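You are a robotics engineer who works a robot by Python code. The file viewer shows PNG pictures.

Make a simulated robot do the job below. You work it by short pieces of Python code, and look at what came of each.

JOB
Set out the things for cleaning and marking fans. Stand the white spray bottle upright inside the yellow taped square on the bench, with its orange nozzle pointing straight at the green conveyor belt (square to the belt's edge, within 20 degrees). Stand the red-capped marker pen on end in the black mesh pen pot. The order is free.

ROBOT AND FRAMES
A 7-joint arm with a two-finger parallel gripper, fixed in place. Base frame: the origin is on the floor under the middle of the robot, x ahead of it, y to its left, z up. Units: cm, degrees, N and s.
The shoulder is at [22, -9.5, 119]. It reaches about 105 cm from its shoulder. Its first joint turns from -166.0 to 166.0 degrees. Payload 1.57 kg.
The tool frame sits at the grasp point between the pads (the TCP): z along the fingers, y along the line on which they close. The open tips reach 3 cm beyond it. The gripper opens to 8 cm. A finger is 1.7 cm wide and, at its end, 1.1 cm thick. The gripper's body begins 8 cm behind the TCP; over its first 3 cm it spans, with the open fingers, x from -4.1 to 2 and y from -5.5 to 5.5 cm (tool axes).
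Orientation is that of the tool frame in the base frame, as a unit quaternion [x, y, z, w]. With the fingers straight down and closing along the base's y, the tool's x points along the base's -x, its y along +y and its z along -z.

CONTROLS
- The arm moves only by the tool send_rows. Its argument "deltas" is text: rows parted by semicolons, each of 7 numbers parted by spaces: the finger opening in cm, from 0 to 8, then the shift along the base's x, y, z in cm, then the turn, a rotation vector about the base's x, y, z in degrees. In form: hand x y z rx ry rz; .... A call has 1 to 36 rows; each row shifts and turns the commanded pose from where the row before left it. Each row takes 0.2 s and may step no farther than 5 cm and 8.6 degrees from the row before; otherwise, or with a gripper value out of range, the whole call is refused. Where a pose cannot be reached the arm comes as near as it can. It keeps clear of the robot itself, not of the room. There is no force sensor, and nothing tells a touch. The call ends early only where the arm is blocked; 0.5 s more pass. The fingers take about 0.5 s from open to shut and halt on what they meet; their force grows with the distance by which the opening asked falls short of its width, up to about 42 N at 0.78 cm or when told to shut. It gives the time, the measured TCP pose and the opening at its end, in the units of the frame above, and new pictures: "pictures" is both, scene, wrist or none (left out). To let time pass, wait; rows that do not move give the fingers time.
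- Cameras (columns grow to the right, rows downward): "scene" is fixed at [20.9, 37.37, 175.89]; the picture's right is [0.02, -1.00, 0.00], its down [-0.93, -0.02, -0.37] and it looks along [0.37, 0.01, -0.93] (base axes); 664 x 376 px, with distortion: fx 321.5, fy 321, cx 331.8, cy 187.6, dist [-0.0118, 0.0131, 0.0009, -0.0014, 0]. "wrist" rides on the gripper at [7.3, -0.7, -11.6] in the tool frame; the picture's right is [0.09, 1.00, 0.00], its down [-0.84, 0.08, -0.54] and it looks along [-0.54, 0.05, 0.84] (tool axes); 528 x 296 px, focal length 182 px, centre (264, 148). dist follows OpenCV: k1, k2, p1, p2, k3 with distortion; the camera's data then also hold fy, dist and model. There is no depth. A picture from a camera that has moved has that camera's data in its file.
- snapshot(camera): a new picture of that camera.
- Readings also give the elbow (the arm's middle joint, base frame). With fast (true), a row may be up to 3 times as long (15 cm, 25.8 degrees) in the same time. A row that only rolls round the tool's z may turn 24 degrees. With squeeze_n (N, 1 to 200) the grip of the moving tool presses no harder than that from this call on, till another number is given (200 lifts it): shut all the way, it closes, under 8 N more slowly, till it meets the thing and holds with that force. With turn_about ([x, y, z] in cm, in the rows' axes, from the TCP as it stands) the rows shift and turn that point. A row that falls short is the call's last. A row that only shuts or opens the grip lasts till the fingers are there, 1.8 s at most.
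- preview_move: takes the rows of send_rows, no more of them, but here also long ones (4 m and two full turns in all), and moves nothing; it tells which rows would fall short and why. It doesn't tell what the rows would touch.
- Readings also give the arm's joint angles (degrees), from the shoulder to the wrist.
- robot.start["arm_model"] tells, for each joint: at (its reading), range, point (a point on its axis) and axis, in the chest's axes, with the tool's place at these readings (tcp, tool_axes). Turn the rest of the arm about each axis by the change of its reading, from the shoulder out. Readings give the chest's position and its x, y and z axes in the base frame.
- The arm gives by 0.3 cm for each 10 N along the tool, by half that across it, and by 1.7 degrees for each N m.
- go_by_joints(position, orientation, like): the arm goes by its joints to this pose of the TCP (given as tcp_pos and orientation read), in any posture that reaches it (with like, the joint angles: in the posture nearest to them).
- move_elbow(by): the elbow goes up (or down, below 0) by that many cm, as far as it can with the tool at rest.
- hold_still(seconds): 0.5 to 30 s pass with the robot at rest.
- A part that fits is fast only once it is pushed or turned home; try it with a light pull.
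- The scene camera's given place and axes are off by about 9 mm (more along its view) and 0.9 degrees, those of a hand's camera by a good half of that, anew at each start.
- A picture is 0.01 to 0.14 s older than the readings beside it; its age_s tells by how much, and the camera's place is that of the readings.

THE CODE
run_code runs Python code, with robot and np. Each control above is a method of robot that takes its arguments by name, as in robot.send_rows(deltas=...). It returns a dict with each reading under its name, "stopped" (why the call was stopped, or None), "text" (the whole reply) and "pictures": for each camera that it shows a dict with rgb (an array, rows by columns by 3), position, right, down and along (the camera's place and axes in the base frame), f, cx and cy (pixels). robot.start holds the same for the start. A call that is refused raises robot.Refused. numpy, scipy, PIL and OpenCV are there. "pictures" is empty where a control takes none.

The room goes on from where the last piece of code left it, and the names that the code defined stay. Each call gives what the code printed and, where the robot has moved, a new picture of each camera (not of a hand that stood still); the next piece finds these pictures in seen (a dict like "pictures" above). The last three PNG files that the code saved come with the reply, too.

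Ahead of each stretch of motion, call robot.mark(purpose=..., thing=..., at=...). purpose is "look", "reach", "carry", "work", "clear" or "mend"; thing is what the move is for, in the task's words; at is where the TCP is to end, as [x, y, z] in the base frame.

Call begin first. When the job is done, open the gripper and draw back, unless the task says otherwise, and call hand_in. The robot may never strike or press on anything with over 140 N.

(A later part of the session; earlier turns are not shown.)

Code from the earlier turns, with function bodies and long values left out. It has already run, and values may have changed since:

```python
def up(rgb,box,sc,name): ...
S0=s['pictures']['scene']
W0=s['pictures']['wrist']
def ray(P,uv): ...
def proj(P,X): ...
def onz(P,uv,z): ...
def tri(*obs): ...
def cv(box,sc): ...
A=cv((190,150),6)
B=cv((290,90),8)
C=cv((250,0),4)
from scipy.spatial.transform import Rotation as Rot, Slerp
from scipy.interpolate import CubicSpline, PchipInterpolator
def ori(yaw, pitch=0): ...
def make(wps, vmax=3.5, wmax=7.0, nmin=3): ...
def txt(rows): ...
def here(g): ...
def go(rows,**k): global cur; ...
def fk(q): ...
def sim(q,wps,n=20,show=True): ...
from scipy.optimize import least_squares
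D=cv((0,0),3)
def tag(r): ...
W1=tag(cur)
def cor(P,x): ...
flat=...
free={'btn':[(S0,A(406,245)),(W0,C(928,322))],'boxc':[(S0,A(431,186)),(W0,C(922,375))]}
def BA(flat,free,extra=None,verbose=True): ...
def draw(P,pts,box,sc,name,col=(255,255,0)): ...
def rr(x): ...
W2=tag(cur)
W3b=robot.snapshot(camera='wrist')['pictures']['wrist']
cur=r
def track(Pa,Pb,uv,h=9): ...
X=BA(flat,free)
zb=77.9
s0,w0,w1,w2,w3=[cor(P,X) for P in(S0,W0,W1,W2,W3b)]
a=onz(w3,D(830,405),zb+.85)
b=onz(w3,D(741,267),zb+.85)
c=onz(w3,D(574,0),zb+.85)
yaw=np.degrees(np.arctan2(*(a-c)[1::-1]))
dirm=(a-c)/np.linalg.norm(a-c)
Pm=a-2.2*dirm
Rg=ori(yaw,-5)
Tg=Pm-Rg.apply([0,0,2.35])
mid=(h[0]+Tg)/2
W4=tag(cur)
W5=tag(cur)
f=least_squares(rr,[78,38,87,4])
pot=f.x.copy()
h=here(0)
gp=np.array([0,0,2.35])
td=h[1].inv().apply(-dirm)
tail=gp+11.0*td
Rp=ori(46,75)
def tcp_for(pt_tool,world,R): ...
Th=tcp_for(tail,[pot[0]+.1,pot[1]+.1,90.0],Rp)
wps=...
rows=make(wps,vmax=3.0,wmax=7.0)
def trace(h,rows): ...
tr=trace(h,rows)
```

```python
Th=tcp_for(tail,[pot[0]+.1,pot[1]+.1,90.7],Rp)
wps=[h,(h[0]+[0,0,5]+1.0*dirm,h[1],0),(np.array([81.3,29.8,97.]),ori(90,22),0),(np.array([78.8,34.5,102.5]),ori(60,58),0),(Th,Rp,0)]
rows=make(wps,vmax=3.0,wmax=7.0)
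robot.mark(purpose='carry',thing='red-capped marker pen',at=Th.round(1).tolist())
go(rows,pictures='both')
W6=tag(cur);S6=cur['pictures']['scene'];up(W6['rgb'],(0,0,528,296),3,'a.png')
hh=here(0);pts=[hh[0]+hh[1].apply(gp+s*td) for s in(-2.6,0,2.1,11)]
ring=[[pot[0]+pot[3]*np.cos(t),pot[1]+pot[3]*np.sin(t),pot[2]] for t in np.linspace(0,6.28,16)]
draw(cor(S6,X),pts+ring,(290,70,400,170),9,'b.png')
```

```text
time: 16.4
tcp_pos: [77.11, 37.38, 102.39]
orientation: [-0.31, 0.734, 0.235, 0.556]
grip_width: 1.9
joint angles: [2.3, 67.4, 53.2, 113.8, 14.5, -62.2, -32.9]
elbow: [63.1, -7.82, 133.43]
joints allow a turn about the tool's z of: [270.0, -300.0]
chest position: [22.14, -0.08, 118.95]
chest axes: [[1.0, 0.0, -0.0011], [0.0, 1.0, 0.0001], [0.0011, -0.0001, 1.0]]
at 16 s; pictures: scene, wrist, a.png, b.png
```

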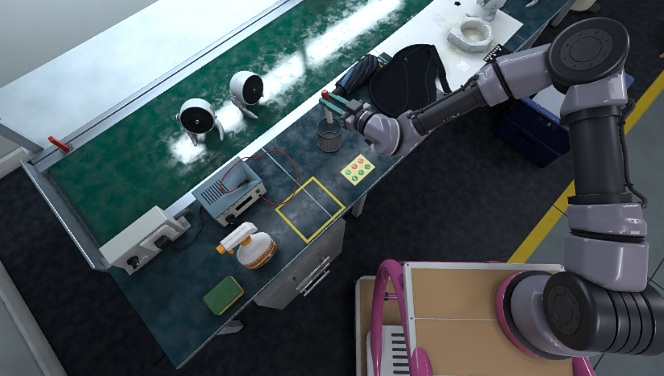

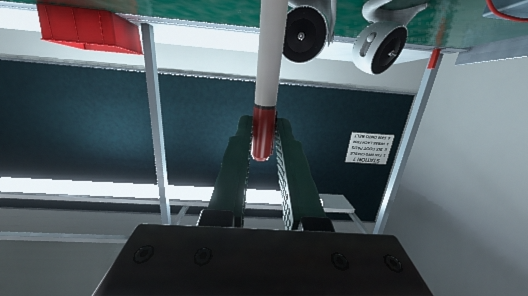

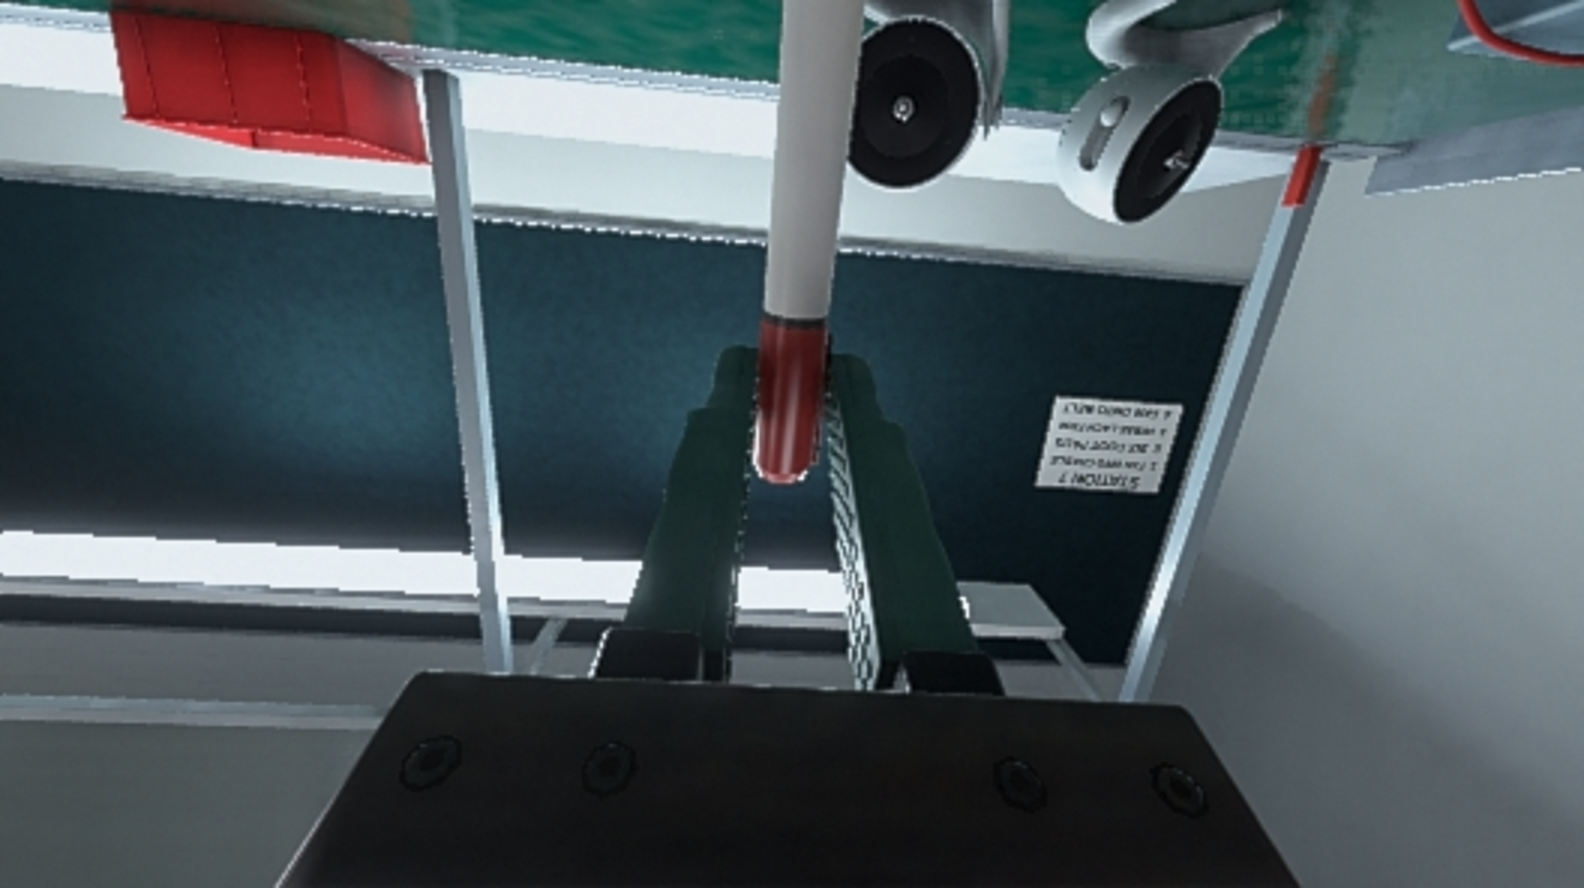

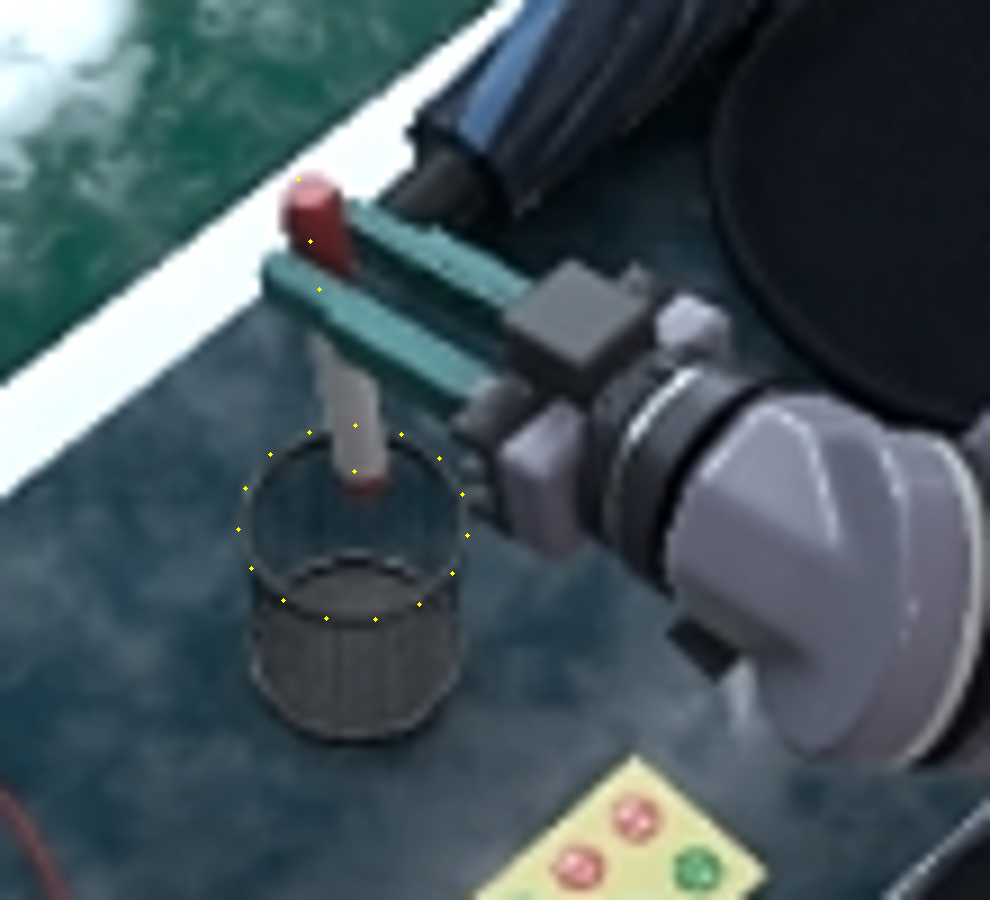

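```python
Ti=tcp_for(tail,[pot[0]+.3,pot[1]+.4,78.5],Rp);print(Ti)
rows=make([here(0),(Ti,Rp,0)],vmax=2.0)
print(robot.preview_move(deltas=txt(rows))['text'])
robot.mark(purpose='carry',thing='red-capped marker pen',at=Ti.round(1).tolist())
go(rows,pictures='both')
W7=tag(cur);S7=cur['pictures']['scene'];up(W7['rgb'],(0,0,528,296),3,'a.png')
hh=here(0);pts=[hh[0]+hh[1].apply(gp+s*td) for s in(-2.6,0,2.1,11)];print(pts)
draw(cor(S7,X),pts+ring,(290,90,400,190),9,'b.png')
```

```text
[77.51 37.69 89.94]
every row is in reach
time: 18.3
tcp_pos: [77.56, 37.58, 89.61]
orientation: [-0.313, 0.727, 0.239, 0.562]
grip_width: 1.9
joint angles: [-0.3, 82.4, 47.3, 105.6, 2.9, -66.9, -29.8]
elbow: [65.45, -6.29, 122.14]
joints allow a turn about the tool's z of: [260.0, -280.0]
chest position: [22.14, -0.08, 118.95]
chest axes: [[1.0, 0.0, -0.0011], [0.0, 1.0, 0.0001], [0.0011, -0.0001, 1.0]]
[array([79.42, 39.55, 91.58]), array([79.13, 39.22, 89.01]), array([78.9 , 38.96, 86.94]), array([77.91, 37.83, 78.17])]
at 18 s; pictures: scene, wrist, a.png, b.png
```

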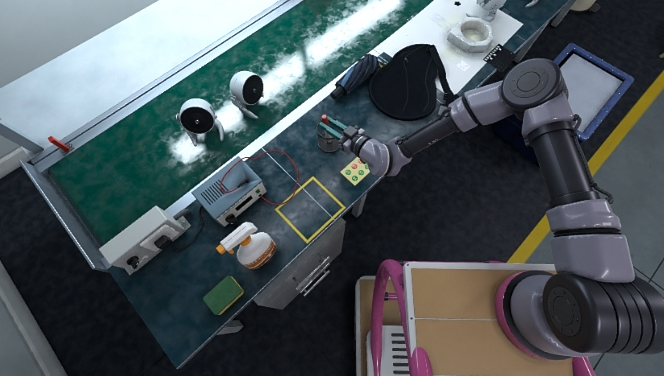

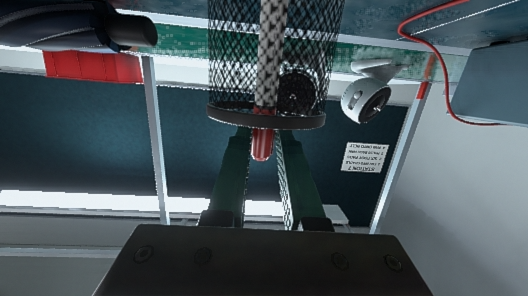

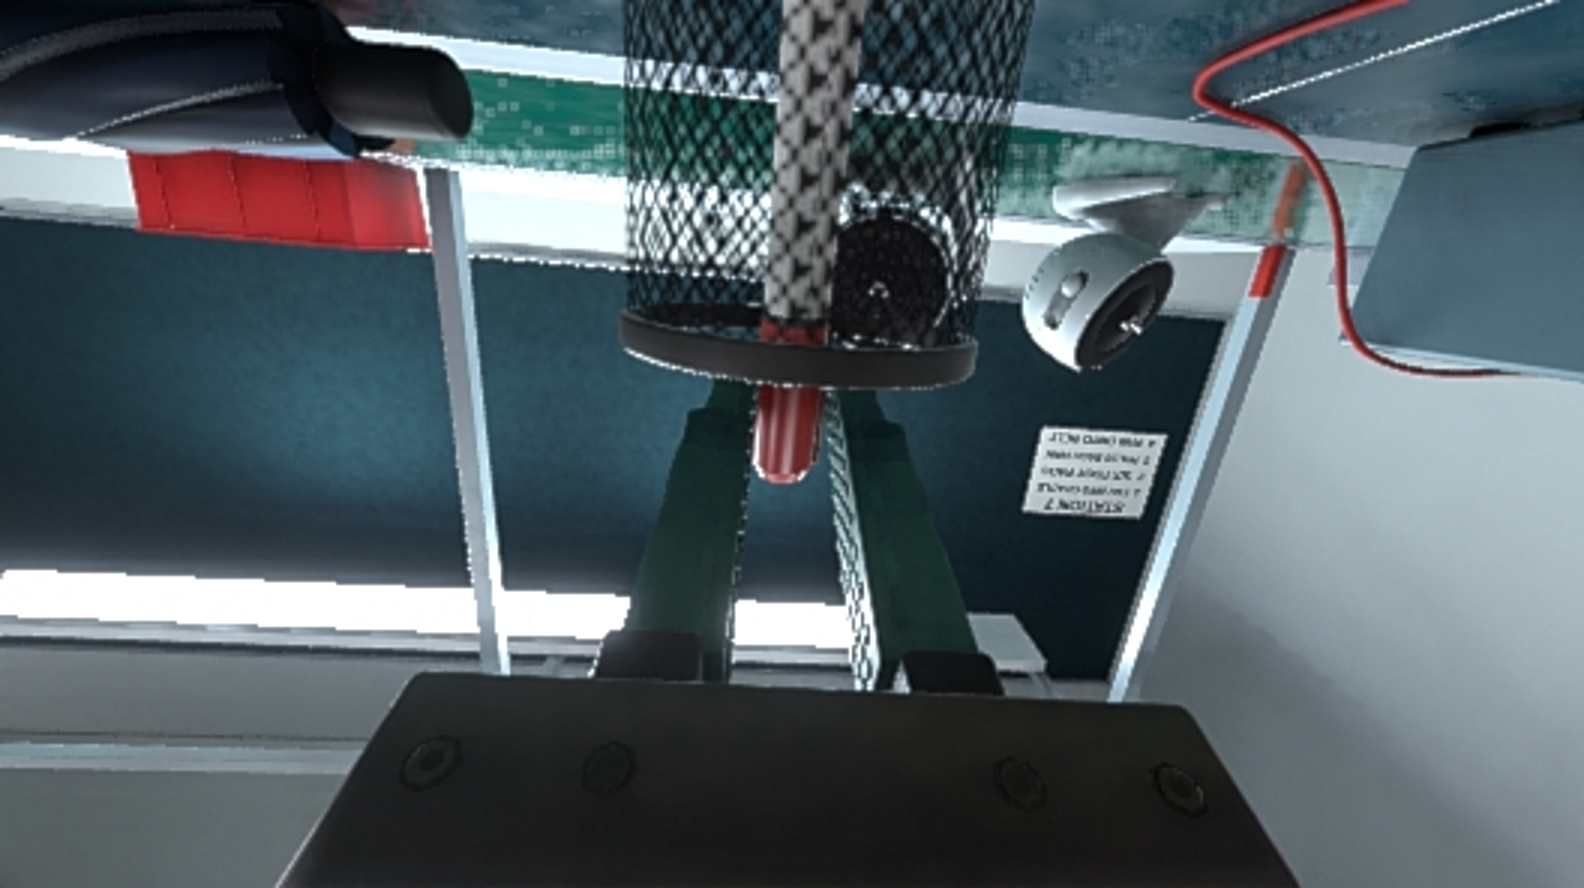

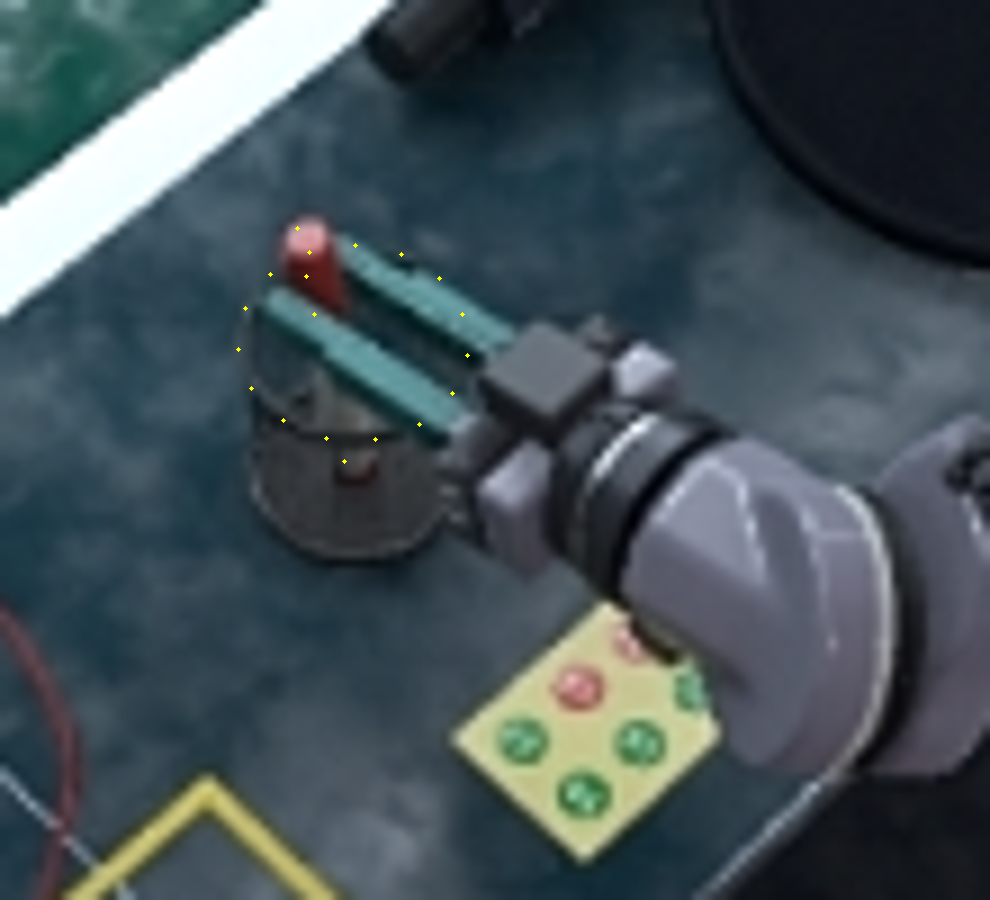

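```python
sq=np.array([onz(s0,A(*p),zb) for p in [(740,157),(937,346),(704,563),(509,357)]]);print(sq,sq.mean(0),[np.linalg.norm(sq[i]-sq[i-1]) for i in range(4)])
e=onz(s0,A(1020,278),zb)-onz(s0,A(232,1020),zb);print('edge',np.degrees(np.arctan2(e[1],e[0])))
e=onz(s0,B(235,0),zb+1)-onz(s0,(166,210),zb+1);print('belt',np.degrees(np.arctan2(e[1],e[0])))
for nm,p in dict(noz=A(168,595),headfront=A(200,560),headback=A(360,445),neck=A(332,545)).items():
    print(nm,[onz(s0,p,zz) for zz in (90,94,98,102)])
for p in [A(325,700),A(380,715),A(450,680),A(520,590)]: print(onz(s0,p,zb+.5))
# red lead: intersect curves from scene and first wrist view
def dens(pts,n=30):
    pts=np.array(pts,float);t=np.r_[0,np.cumsum(np.linalg.norm(np.diff(pts,axis=0),axis=1))];return CubicSpline(t,pts)(np.linspace(0,t[-1],n))
ws=dens([A(*p) for p in [(421,272),(470,310),(530,328),(590,305),(635,240),(650,160),(620,80),(560,15),(500,5),(440,25),(380,52),(330,48),(260,100),(200,170),(185,220),(220,252),(285,225)]],300)
ww=[C(*p) for p in [(858,305),(820,265),(760,249),(700,265),(640,305),(595,370),(566,440),(570,510),(610,550),(680,545),(760,520),(850,523),(950,524),(1050,478)]]
for uv in ww:
    rs=[tri((s0,q),(w0,uv)) for q in ws];d=np.array([r_[1][0] for r_ in rs])
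    print([rs[i][0] for i in range(1,299) if d[i]<=d[i-1] and d[i]<d[i+1] and d[i]<.3 and 77<rs[i][0][2]<100])
Sn=np.mean([robot.snapshot(camera='scene')['pictures']['scene']['rgb'] for _ in range(6)],0).astype('uint8')
up(Sn,(205,210,290,280),12,'a.png')
```

```text
[[64.46 42.56 77.9 ]
 [53.55 31.5  77.9 ]
 [41.48 43.52 77.9 ]
 [52.42 54.48 77.9 ]] [52.98 43.02 77.9 ] [np.float64(16.94861908374267), np.float64(15.540694176739008), np.float64(17.033200014449772), np.float64(15.484314284431262)]
edge -44.65958271133159
belt -44.115820244706306
noz [array([37.02, 66.67, 90.  ]), array([36.26, 65.3 , 94.  ]), array([35.51, 63.94, 98.  ]), array([ 34.76,  62.58, 102.  ])]
headfront [array([38.62, 65.46, 90.  ]), array([37.8 , 64.16, 94.  ]), array([36.97, 62.85, 98.  ]), array([ 36.14,  61.54, 102.  ])]
headback [array([44.12, 58.87, 90.  ]), array([43.04, 57.86, 94.  ]), array([41.96, 56.86, 98.  ]), array([ 40.88,  55.86, 102.  ])]
neck [array([39.43, 59.61, 90.  ]), array([38.56, 58.57, 94.  ]), array([37.7 , 57.53, 98.  ]), array([ 36.84,  56.5 , 102.  ])]
[34.11 62.05 78.4 ]
[33.43 59.24 78.4 ]
[35.21 55.93 78.4 ]
[39.8 52.8 78.4]
[array([56.19, 59.  , 80.17]), array([54.85, 46.24, 92.25])]
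[array([54.43, 56.28, 79.34]), array([53.88, 47.42, 88.48])]
[array([54.08, 53.79, 77.87]), array([53.83, 49.87, 82.29])]
[array([55.15, 50.58, 78.2 ])]
[array([57.66, 48.91, 77.46])]
[array([61.42, 47.6 , 78.14])]
[array([66.04, 48.07, 78.04])]
[array([70.89, 50.78, 77.96])]
[array([73.45, 54.74, 78.38])]
[array([69.34, 52.31, 85.36]), array([70.77, 54.91, 82.97]), array([72.49, 59.23, 78.57])]
[array([64.87, 49.48, 91.18]), array([69.96, 63.13, 79.02])]
[array([63.1 , 49.18, 95.04]), array([66.6 , 60.11, 86.36]), array([67.64, 63.25, 83.88]), array([68.51, 65.98, 81.71])]
[array([61.36, 48.68, 98.46]), array([64.14, 58.67, 91.4 ]), array([64.39, 59.94, 90.44]), array([65.15, 62.22, 88.9 ]), array([65.37, 62.91, 88.44]), array([65.64, 64.03, 87.62])]
[array([62.45, 66.44, 88.14])]
at 18 s; pictures: a.png
```

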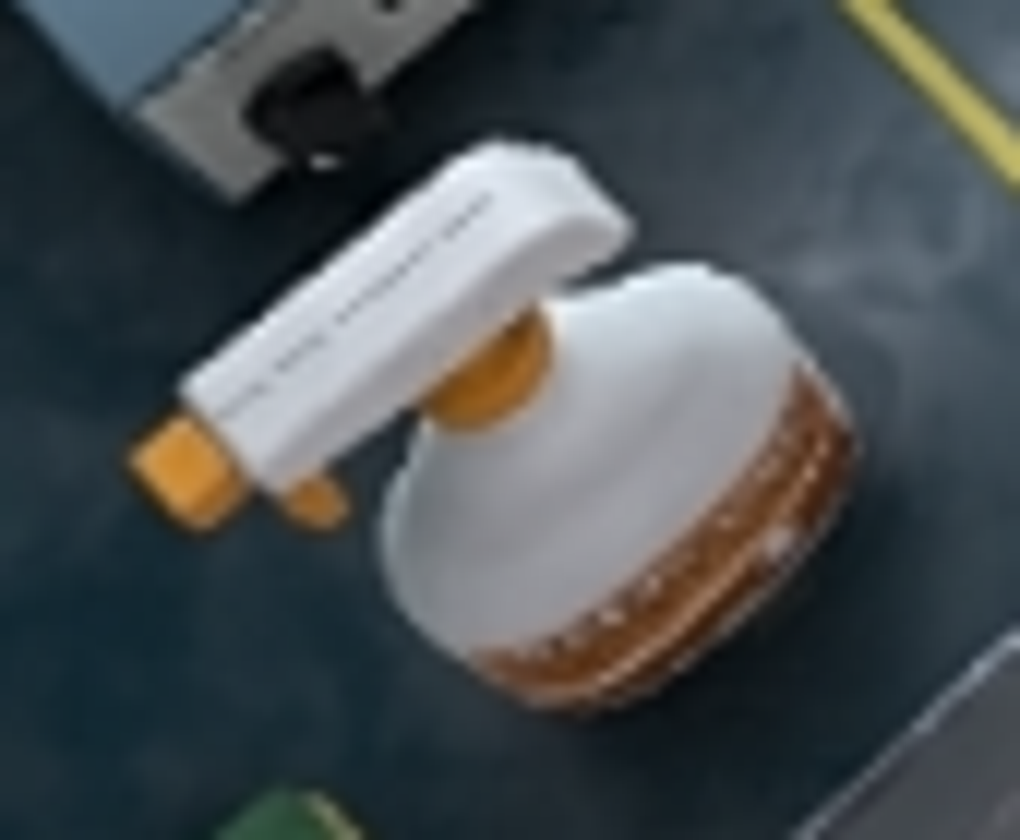

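```python
h=here(4.2);zt=h[1].apply([0,0,1])
P1=h[0]-4.5*zt+[0,0,2.0]
Hb=np.array([40.5,55.8,111]);Rb=ori(133,0)
wps=[h,(P1,h[1],4.2),(np.array([66,35,103.]),ori(62,52),5),(np.array([52,46,111.]),ori(105,15),7),(Hb,Rb,7.5)]
rows=make(wps,vmax=3.6,wmax=7.0);tr=trace(h,rows)
for p,R in tr:print(p,'tip',p+R.apply([0,0,3]),'cam',p+R.apply([9,-.7,-11.6]))
sim(cur['joint angles'],[tr[i] for i in range(2,len(tr),3)]+[tr[-1]],n=6)
print(len(rows),robot.preview_move(deltas=txt(rows))['text'])
robot.mark(purpose='clear',thing='red-capped marker pen',at=P1.round(1).tolist())
go([[4.2,0,0,0,0,0,0]],pictures='both')
up(cur['pictures']['wrist']['rgb'],(0,0,528,296),3,'a.png')
```

```text
[76.93 36.67 90.25] tip [78.93 38.77 89.49] cam [68.14 26.39 84.49]
[75.37 34.77 91.87] tip [77.37 36.87 91.11] cam [66.58 24.49 86.11]
[73.27 34.45 94.26] tip [75.16 36.58 93.33] cam [64.72 23.55 89.35]
[71.07 34.54 97.12] tip [72.75 36.71 95.9 ] cam [63.03 22.74 93.65]
[68.87 34.7  99.99] tip [70.31 36.86 98.49] cam [61.47 22.16 97.99]
[ 66.75  34.91 102.35] tip [ 67.96  37.03 100.59] cam [ 60.15  21.79 101.84]
[ 64.82  35.24 103.94] tip [ 65.8   37.29 101.98] cam [ 59.31  21.64 104.71]
[ 63.05  35.97 105.42] tip [ 63.83  37.93 103.28] cam [ 58.79  22.03 107.36]
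[ 61.38  37.06 106.81] tip [ 61.97  38.9  104.52] cam [ 58.42  23.01 109.94]
[ 59.77  38.44 108.08] tip [ 60.17  40.13 105.64] cam [ 58.11  24.48 112.38]
[ 58.15  40.03 109.18] tip [ 58.39  41.55 106.6 ] cam [ 57.79  26.39 114.62]
[ 56.48  41.76 110.05] tip [ 56.57  43.08 107.36] cam [ 57.39  28.64 116.6 ]
[ 54.71  43.56 110.67] tip [ 54.66  44.65 107.87] cam [ 56.84  31.15 118.25]
[ 52.78  45.35 110.97] tip [ 52.61  46.19 108.1 ] cam [ 56.06  33.85 119.51]
[ 50.63  47.13 111.  ] tip [ 50.43  47.77 108.08] cam [ 54.9   36.57 120.29]
[ 48.26  49.12 111.  ] tip [ 48.08  49.59 108.04] cam [ 53.34  39.56 120.94]
[ 45.7   51.31 111.  ] tip [ 45.57  51.61 108.02] cam [ 51.46  42.86 121.56]
[ 42.99  53.64 111.  ] tip [ 42.92  53.78 108.  ] cam [ 49.29  46.4  122.13]
[ 41.23  55.16 111.  ] tip [ 41.21  55.2  108.  ] cam [ 47.79  48.72 122.47]
[ 40.5  55.8 111. ] tip [ 40.5  55.8 108. ] cam [ 47.15  49.7  122.6 ]
[  3.  74.  49. 117.   8. -67. -32.] trav [ 4.  8.  1. 12.  5.  0.  2.] smin 0.41 elbow [ 65.  -9. 128.]
[  1.  51.  49. 124.  17. -35. -40.] trav [ 3. 23.  1.  7.  9. 31.  9.] smin 0.40 elbow [ 57.  -7. 144.]
[-11.  36.  40. 120.  17.  -5. -53.] trav [12. 15.  9.  4.  1. 31. 13.] smin 0.30 elbow [ 49.  -2. 153.]
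[-34.  30.  22. 108.   4.  26. -57.] trav [23.  6. 18. 12. 13. 31.  4.] smin 0.28 elbow [ 42.   5. 155.]
[-48.  34.  17.  95. -14.  50. -61.] trav [14.  4.  5. 14. 17. 24.  3.] smin 0.35 elbow [ 40.  12. 153.]
[-61.  40.  16.  82. -28.  67. -68.] trav [13.  6.  1. 13. 15. 17.  7.] smin 0.36 elbow [ 36.  18. 150.]
[-65.  43.  16.  77. -32.  73. -71.] trav [4. 3. 0. 5. 4. 6. 3.] smin 0.34 elbow [ 35.  20. 148.]
20 every row is in reach
time: 19.1
tcp_pos: [77.61, 37.58, 89.56]
orientation: [-0.312, 0.728, 0.238, 0.562]
grip_width: 4.2
joint angles: [-0.3, 82.4, 47.3, 105.5, 3.0, -66.8, -29.8]
elbow: [65.45, -6.29, 122.14]
joints allow a turn about the tool's z of: [260.0, -280.0]
chest position: [22.14, -0.08, 118.95]
chest axes: [[1.0, 0.0, -0.0011], [0.0, 1.0, 0.0001], [0.0011, -0.0001, 1.0]]
at 19 s; pictures: scene, wrist, a.png
```

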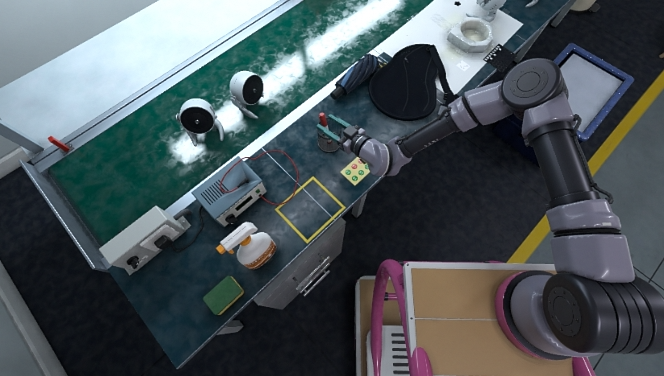

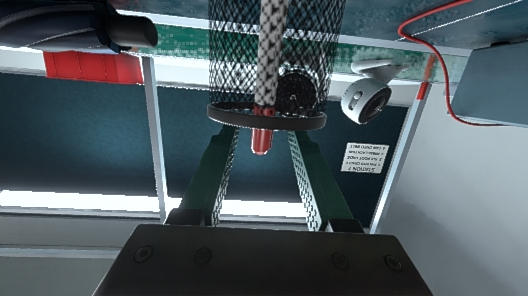

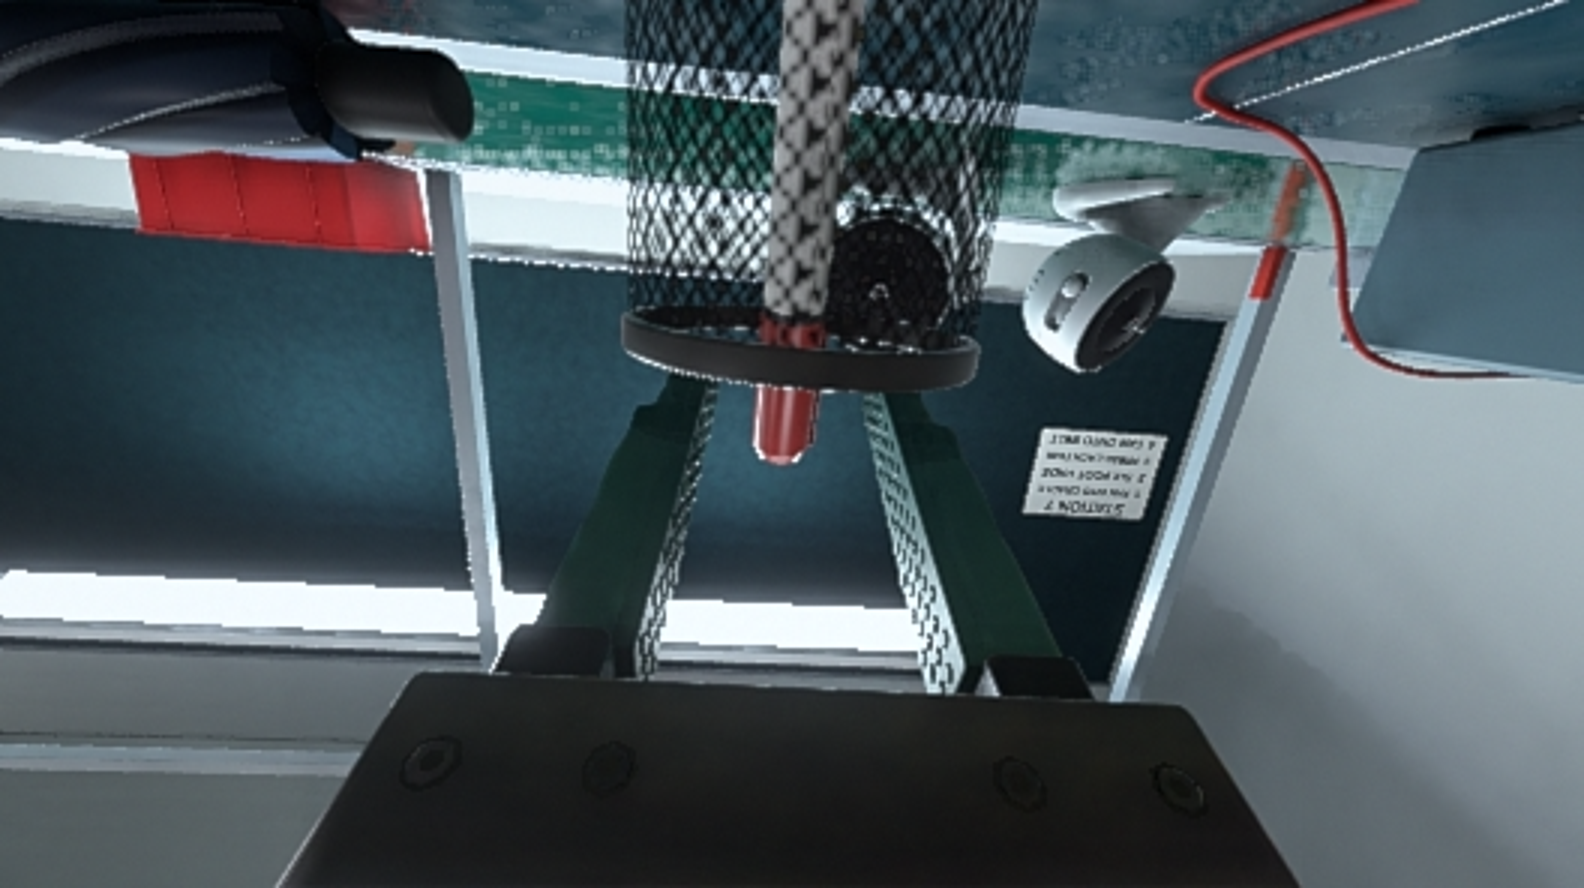

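```python
robot.mark(purpose='reach',thing='white spray bottle',at=Hb.tolist())
go(rows,pictures='both')
W8=tag(cur);S8=cur['pictures']['scene'];up(W8['rgb'],(0,0,528,296),3,'a.png')
up(W8['rgb'],(184,20,344,200),6,'b.png')
```

```text
time: 23.6
tcp_pos: [40.53, 56.17, 111.28]
orientation: [0.916, -0.401, -0.001, -0.002]
grip_width: 7.46
joint angles: [-64.8, 42.9, 16.1, 76.3, -32.8, 73.2, -70.4]
elbow: [34.88, 20.14, 148.18]
joints allow a turn about the tool's z of: [340.0, -110.0]
chest position: [22.08, 0.1, 118.98]
chest axes: [[1.0, 0.0001, -0.0008], [-0.0001, 1.0, -0.0008], [0.0008, 0.0008, 1.0]]
at 24 s; pictures: scene, wrist, a.png, b.png
```

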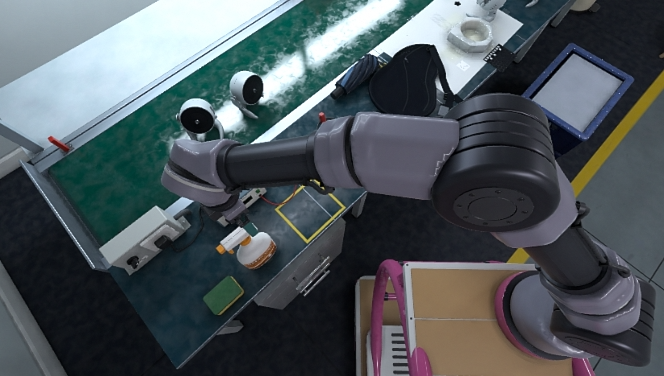

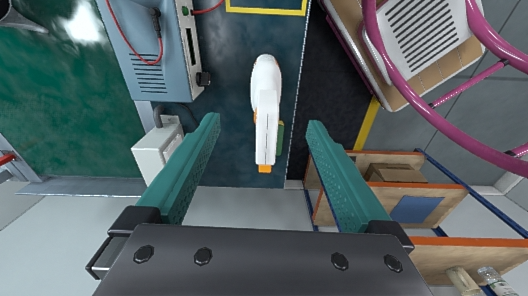

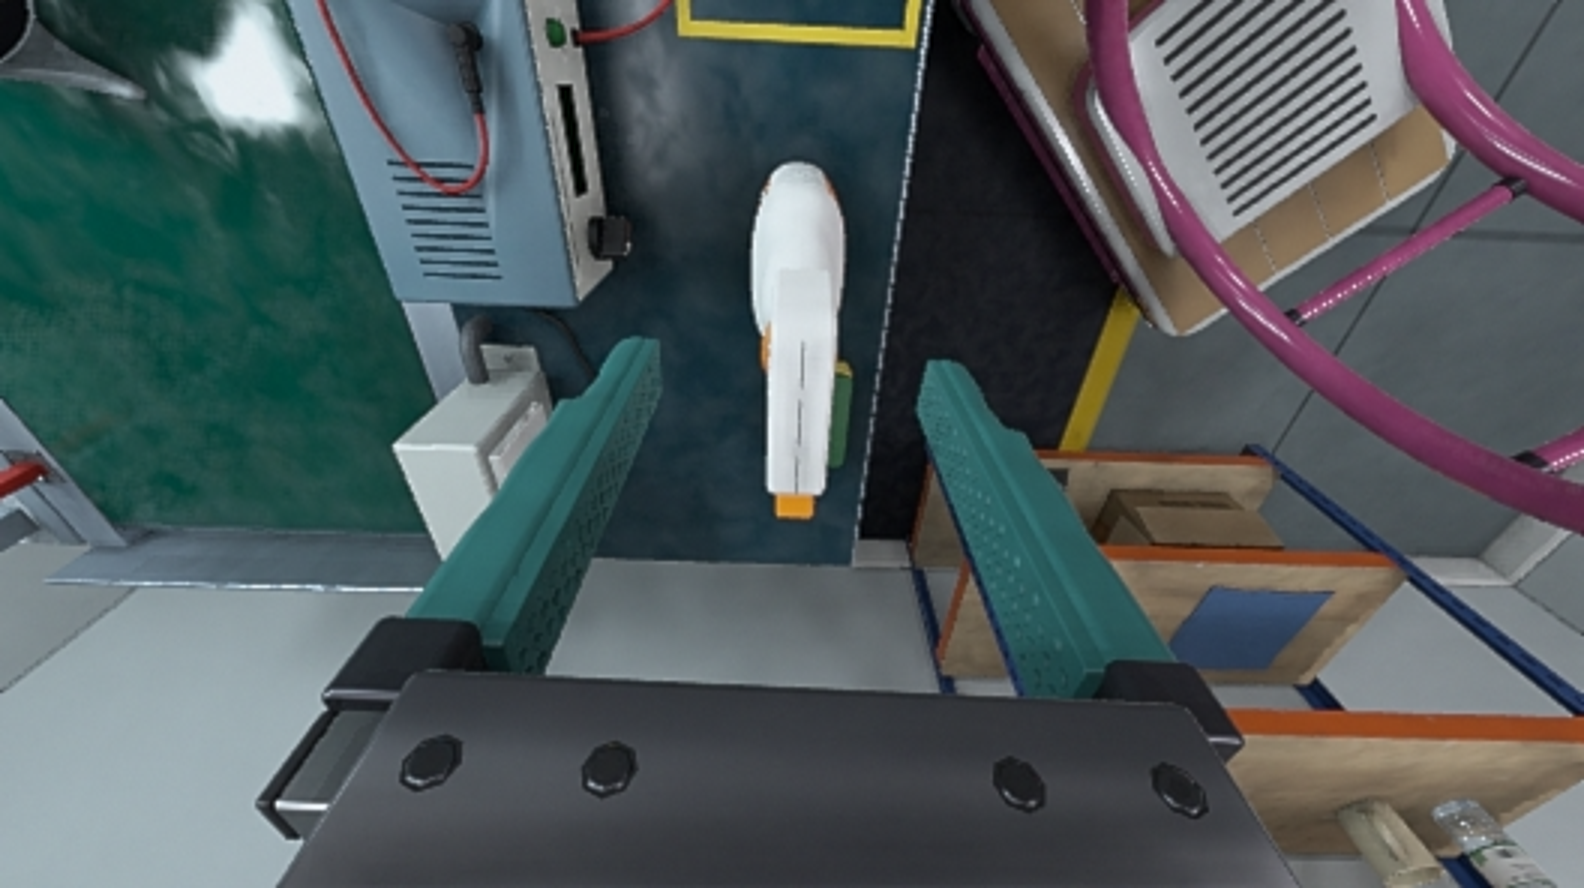

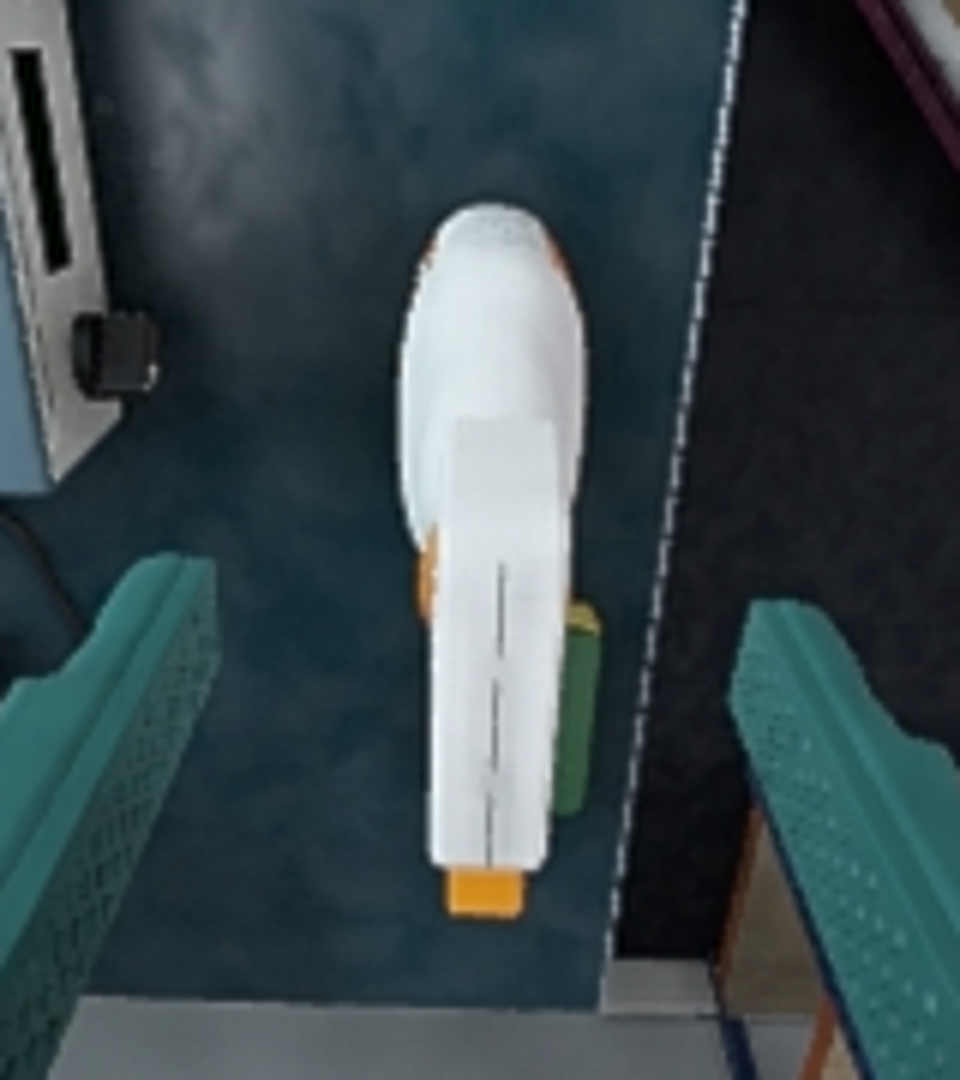

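```python
W8b=robot.snapshot(camera='wrist')['pictures']['wrist'];W8b['R']=W8['R'];W8b['p']=W8['p']
print(track(W8,W8b,(265,160)),W8['position'],W8b['position'])
T=lambda uv:track(W8,W8b,uv)
flat['sqFL'].append((W8b,T(D(679,36))));flat['sqNL']=[(S0,A(704,563)),(W8b,T(D(916,48)))]
free['btn'].append((W8b,T(D(556,32))))
E=cv((205,210),12);F=cv((184,20),6)
X2=BA(flat,free);s0b=cor(S0,X2);w8=cor(W8b,X2)
bp={'seamF':(E(212,425),F(489,866)),'seamB':(E(492,197),F(503,562)),'noz':(E(160,478),F(484,917)),'tail':(E(635,228),F(556,419)),'frontL':(E(180,388),F(432,864))}
BP={k:tri((s0b,p),(w8,T(q))) for k,(p,q) in bp.items()}
for k in BP:print(k,BP[k])
zt_=BP['seamF'][0][2]
p1,p2=onz(w8,T(F(489,866)),zt_),onz(w8,T(F(503,562)),zt_);print(p1,p2,np.degrees(np.arctan2(*(p1-p2)[1::-1])))
p1,p2=onz(s0b,E(212,425),zt_),onz(s0b,E(492,197),zt_);print(p1,p2,np.degrees(np.arctan2(*(p1-p2)[1::-1])))
print('head w',np.linalg.norm(onz(w8,F(433,650),zt_-.5)-onz(w8,F(566,655),zt_-.5)))
for z in(92,94,96):print('collar',onz(s0b,E(485,365),z),onz(w8,F(490,585),z))
print('base back',onz(w8,F(492,203),zb+.5),'body',onz(w8,F(398,410),87),onz(w8,F(586,410),87))
print('sq',[onz(s0b,A(*p),X2[12]) for p in [(740,157),(937,346),(704,563),(509,357)]])
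```

```text
(np.float64(265.0045166015625), np.float64(160.0815887451172)) [ 45.99  50.89 122.82] [ 45.99  50.89 122.82]
x [-0.09 -0.36  0.83 -0.75 -0.39 -0.46 -0.33 -0.02  0.3  -0.34 -0.39  0.32
 77.93] 
sd [0.52 0.68 0.62 0.37 0.32 0.22 0.1  0.06 0.39 0.1  0.12 0.11 0.41] rms 0.6891198608492474 4.392025505604579
seamF (array([ 35.36,  60.62, 104.86]), [0.17, 0.17])
seamB (array([ 39.95,  56.05, 104.53]), [0.12, 0.12])
noz (array([ 34.39,  61.54, 104.82]), [0.08, 0.08])
tail (array([ 40.36,  54.15, 100.81]), [0.08, 0.08])
frontL (array([ 36.1 ,  61.45, 104.7 ]), [0.09, 0.09])
[ 35.36  60.43 104.86] [ 40.07  55.83 104.86] 135.6940760649568
[ 35.41  60.8  104.86] [ 39.87  56.09 104.86] 133.4627244373725
head w 2.4743622871488062
collar [39.46 59.22 92.  ] [35.72 59.96 92.  ]
collar [39.02 58.7  94.  ] [36.38 59.38 94.  ]
collar [38.58 58.18 96.  ] [37.04 58.8  96.  ]
base back [42.18 53.9  78.4 ] body [40.52 59.54 87.  ] [36.47 55.09 87.  ]
sq [array([64.75, 42.68, 77.93]), array([53.79, 31.67, 77.93]), array([41.8 , 43.72, 77.93]), array([52.76, 54.64, 77.93])]
at 24 s; pictures: none, as the robot has not moved
```

```python
yb=134.8;n=np.array([np.cos(np.radians(yb)),np.sin(np.radians(yb)),0]);l=np.array([-n[1],n[0],0])
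c0=np.array([37.7,58.15,0])
def onside(P,uv,off):
    o,d=ray(P,uv);p=o+d*((c0+off*l-o)@l)/(d@l);return np.array([(p-c0)@n,p[2]])
for nm,uv,off in [('low edge',E(430,385),1.25),('low edge',E(540,295),1.25),('low front',E(275,490),1.25),('collar bottom',E(505,420),1.6),('trigger',E(320,505),0),('base near',E(740,610),3.0),('body front',E(383,530),0),('body back',E(700,265),0)]:print(nm,onside(s0b,uv,off))
Gb=c0-0.35*n+[0,0,104.2];Rb=ori(yb,0);print(Gb)
h=here(7.5)
rows=make([h,(np.array([Gb[0]+.35,Gb[1]-.25,108.3]),Rb,6.8),(Gb,Rb,6.0)],vmax=2.0)
print(robot.preview_move(deltas=txt(rows))['text'])
robot.mark(purpose='reach',thing='white spray bottle',at=Gb.round(1).tolist())
go(rows,pictures='both')
W9=tag(cur);S9=cur['pictures']['scene'];up(W9['rgb'],(0,0,528,296),3,'a.png');up(S9['rgb'],(185,190,290,280),10,'b.png')
```

```text
low edge [  0.2  102.79]
low edge [ -2.43 102.57]
low front [  3.46 104.02]
collar bottom [-0.29 99.15]
trigger [ 3.53 98.  ]
base near [-0.8  79.63]
body front [ 3.23 94.05]
body back [-5.3  93.46]
[ 37.95  57.9  104.2 ]
every row is in reach
time: 25.3
tcp_pos: [38.07, 57.41, 104.15]
orientation: [0.923, -0.385, -0.001, -0.001]
grip_width: 6.19
joint angles: [-66.9, 48.5, 16.5, 77.3, -32.5, 65.7, -66.4]
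elbow: [34.76, 23.06, 144.95]
joints allow a turn about the tool's z of: [340.0, -120.0]
chest position: [22.08, 0.1, 118.98]
chest axes: [[1.0, 0.0, -0.0008], [-0.0001, 1.0, -0.0009], [0.0008, 0.0009, 1.0]]
at 25 s; pictures: scene, wrist, a.png, b.png
```

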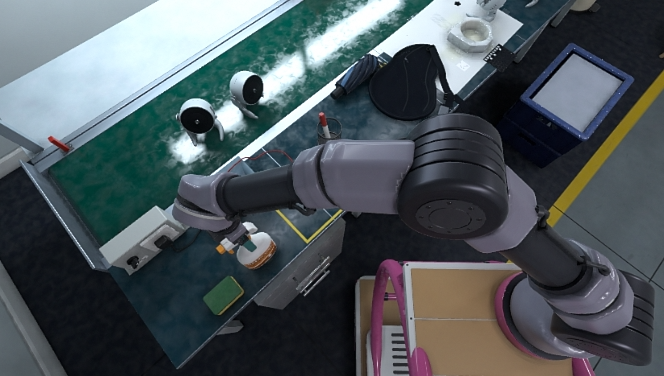

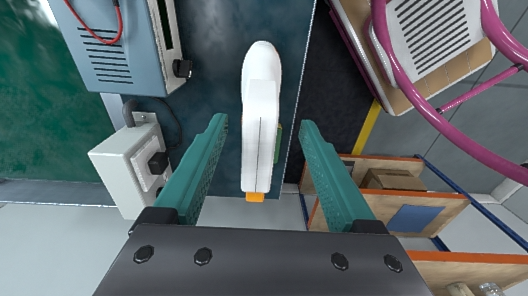

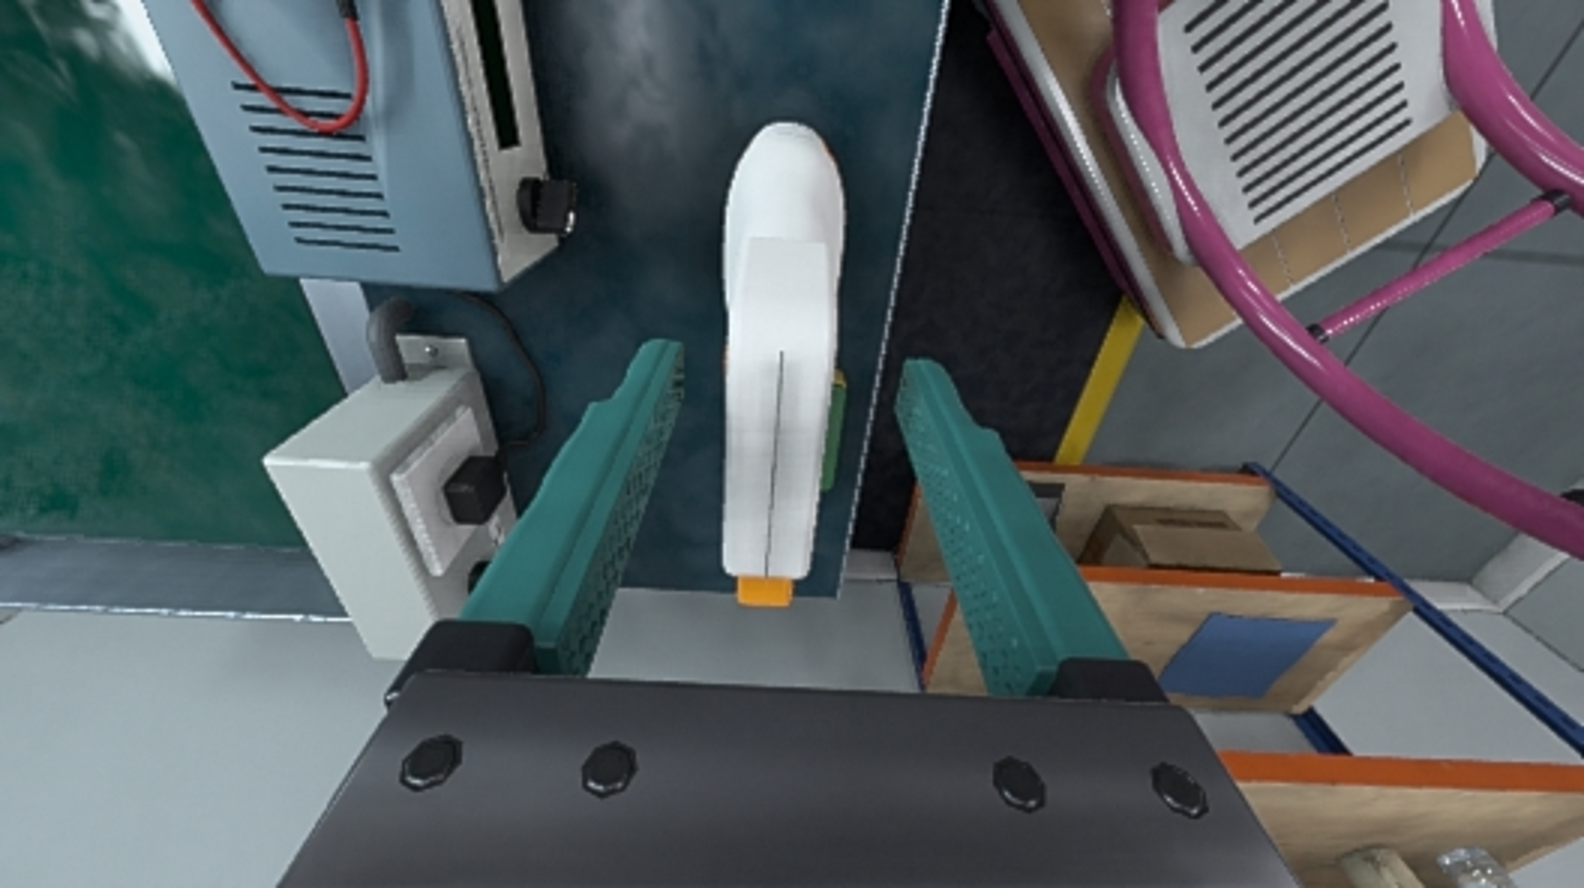

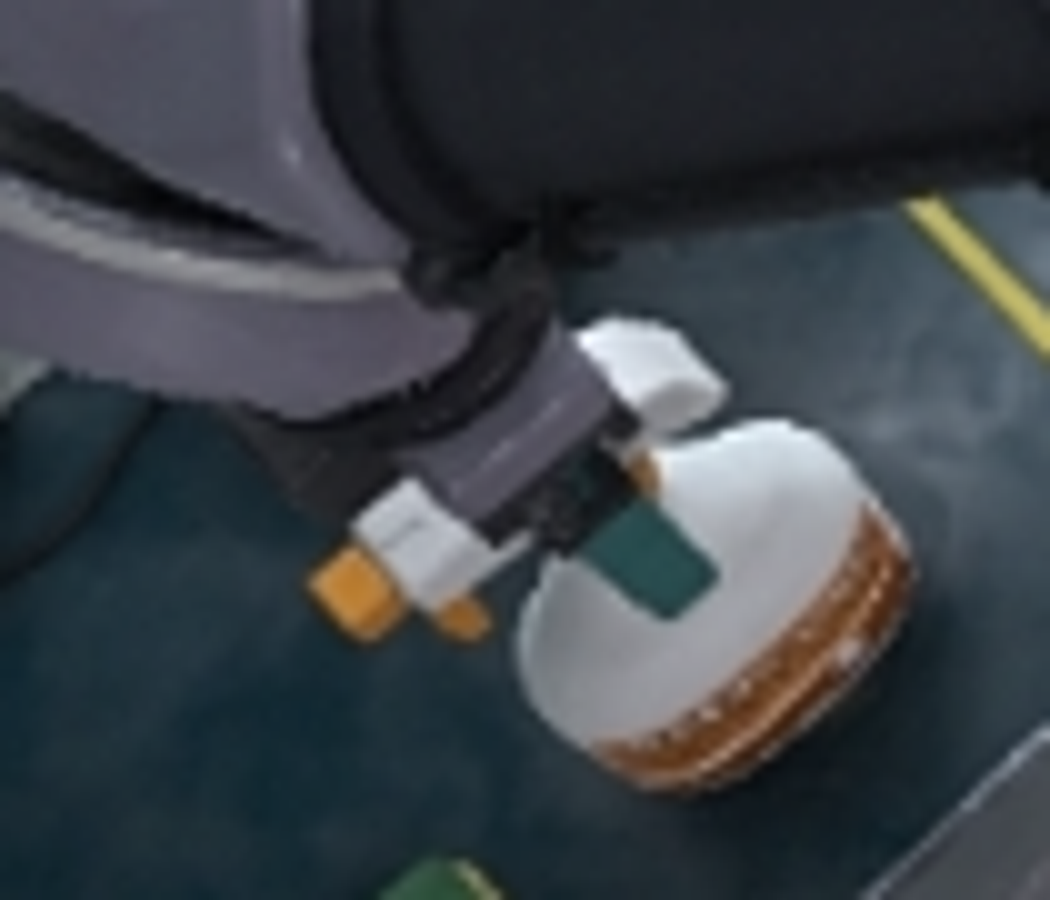

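```python
w9=cor(W9,X2)
for k,(q8,q9) in {'seamF':(F(489,866),D(766,575)),'seamB':(F(503,562),D(782,351)),'noz':(F(484,917),D(764,605)),'tailR':(F(556,419),D(826,241)),'tailL':(F(457,419),D(749,238))}.items():
    p,e=tri((w8,q8),(w9,q9));print(k,p,e,W9['R'].inv().apply(p-W9['p']))
for uv in (D(766,575),D(782,351)):print(W9['R'].inv().apply(onz(w9,uv,104.7)-W9['p']))
print('tips mid',W9['R'].inv().apply(onz(w9,D((683+905)/2,(343+360)/2),101.15)-W9['p']))
```

```text
seamF [ 35.73  60.15 105.42] [0.04, 0.04] [-3.6  -0.27 -1.26]
seamB [ 41.43  54.68 109.11] [0.05, 0.05] [ 4.29 -0.47 -4.97]
noz [ 34.42  61.46 104.83] [0.03, 0.03] [-5.45 -0.26 -0.67]
tailR [39.33 54.71 96.61] [0.04, 0.04] [2.82 1.01 7.53]
tailL [41.48 55.84 99.84] [0.1, 0.1] [ 3.53 -1.31  4.3 ]
[-4.36 -0.29 -0.54]
[ 2.34 -0.35 -0.56]
tips mid [0.81 0.06 3.  ]
at 25 s; pictures: none, as the robot has not moved
```

```python
h=here(0);dv=h[1].apply([-.2,-.36,0])
robot.mark(purpose='reach',thing='white spray bottle',at=(h[0]+dv).round(1).tolist())
go([[4.5,*dv,0,0,0],[0,0,0,0,0,0,0]],squeeze_n=40,pictures='both')
W10=tag(cur);S10=cur['pictures']['scene'];up(W10['rgb'],(0,0,528,296),3,'a.png');up(S10['rgb'],(185,190,290,280),10,'b.png')
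```

```text
time: 26.0
tcp_pos: [38.21, 57.93, 104.14]
orientation: [0.923, -0.384, -0.001, -0.001]
grip_width: 2.41
joint angles: [-67.0, 49.1, 16.4, 76.1, -32.8, 66.6, -67.0]
elbow: [34.97, 23.5, 144.3]
joints allow a turn about the tool's z of: [340.0, -120.0]
chest position: [22.09, 0.11, 118.97]
chest axes: [[1.0, 0.0, -0.0008], [0.0, 1.0, -0.0009], [0.0008, 0.0009, 1.0]]
at 26 s; pictures: scene, wrist, a.png, b.png
```

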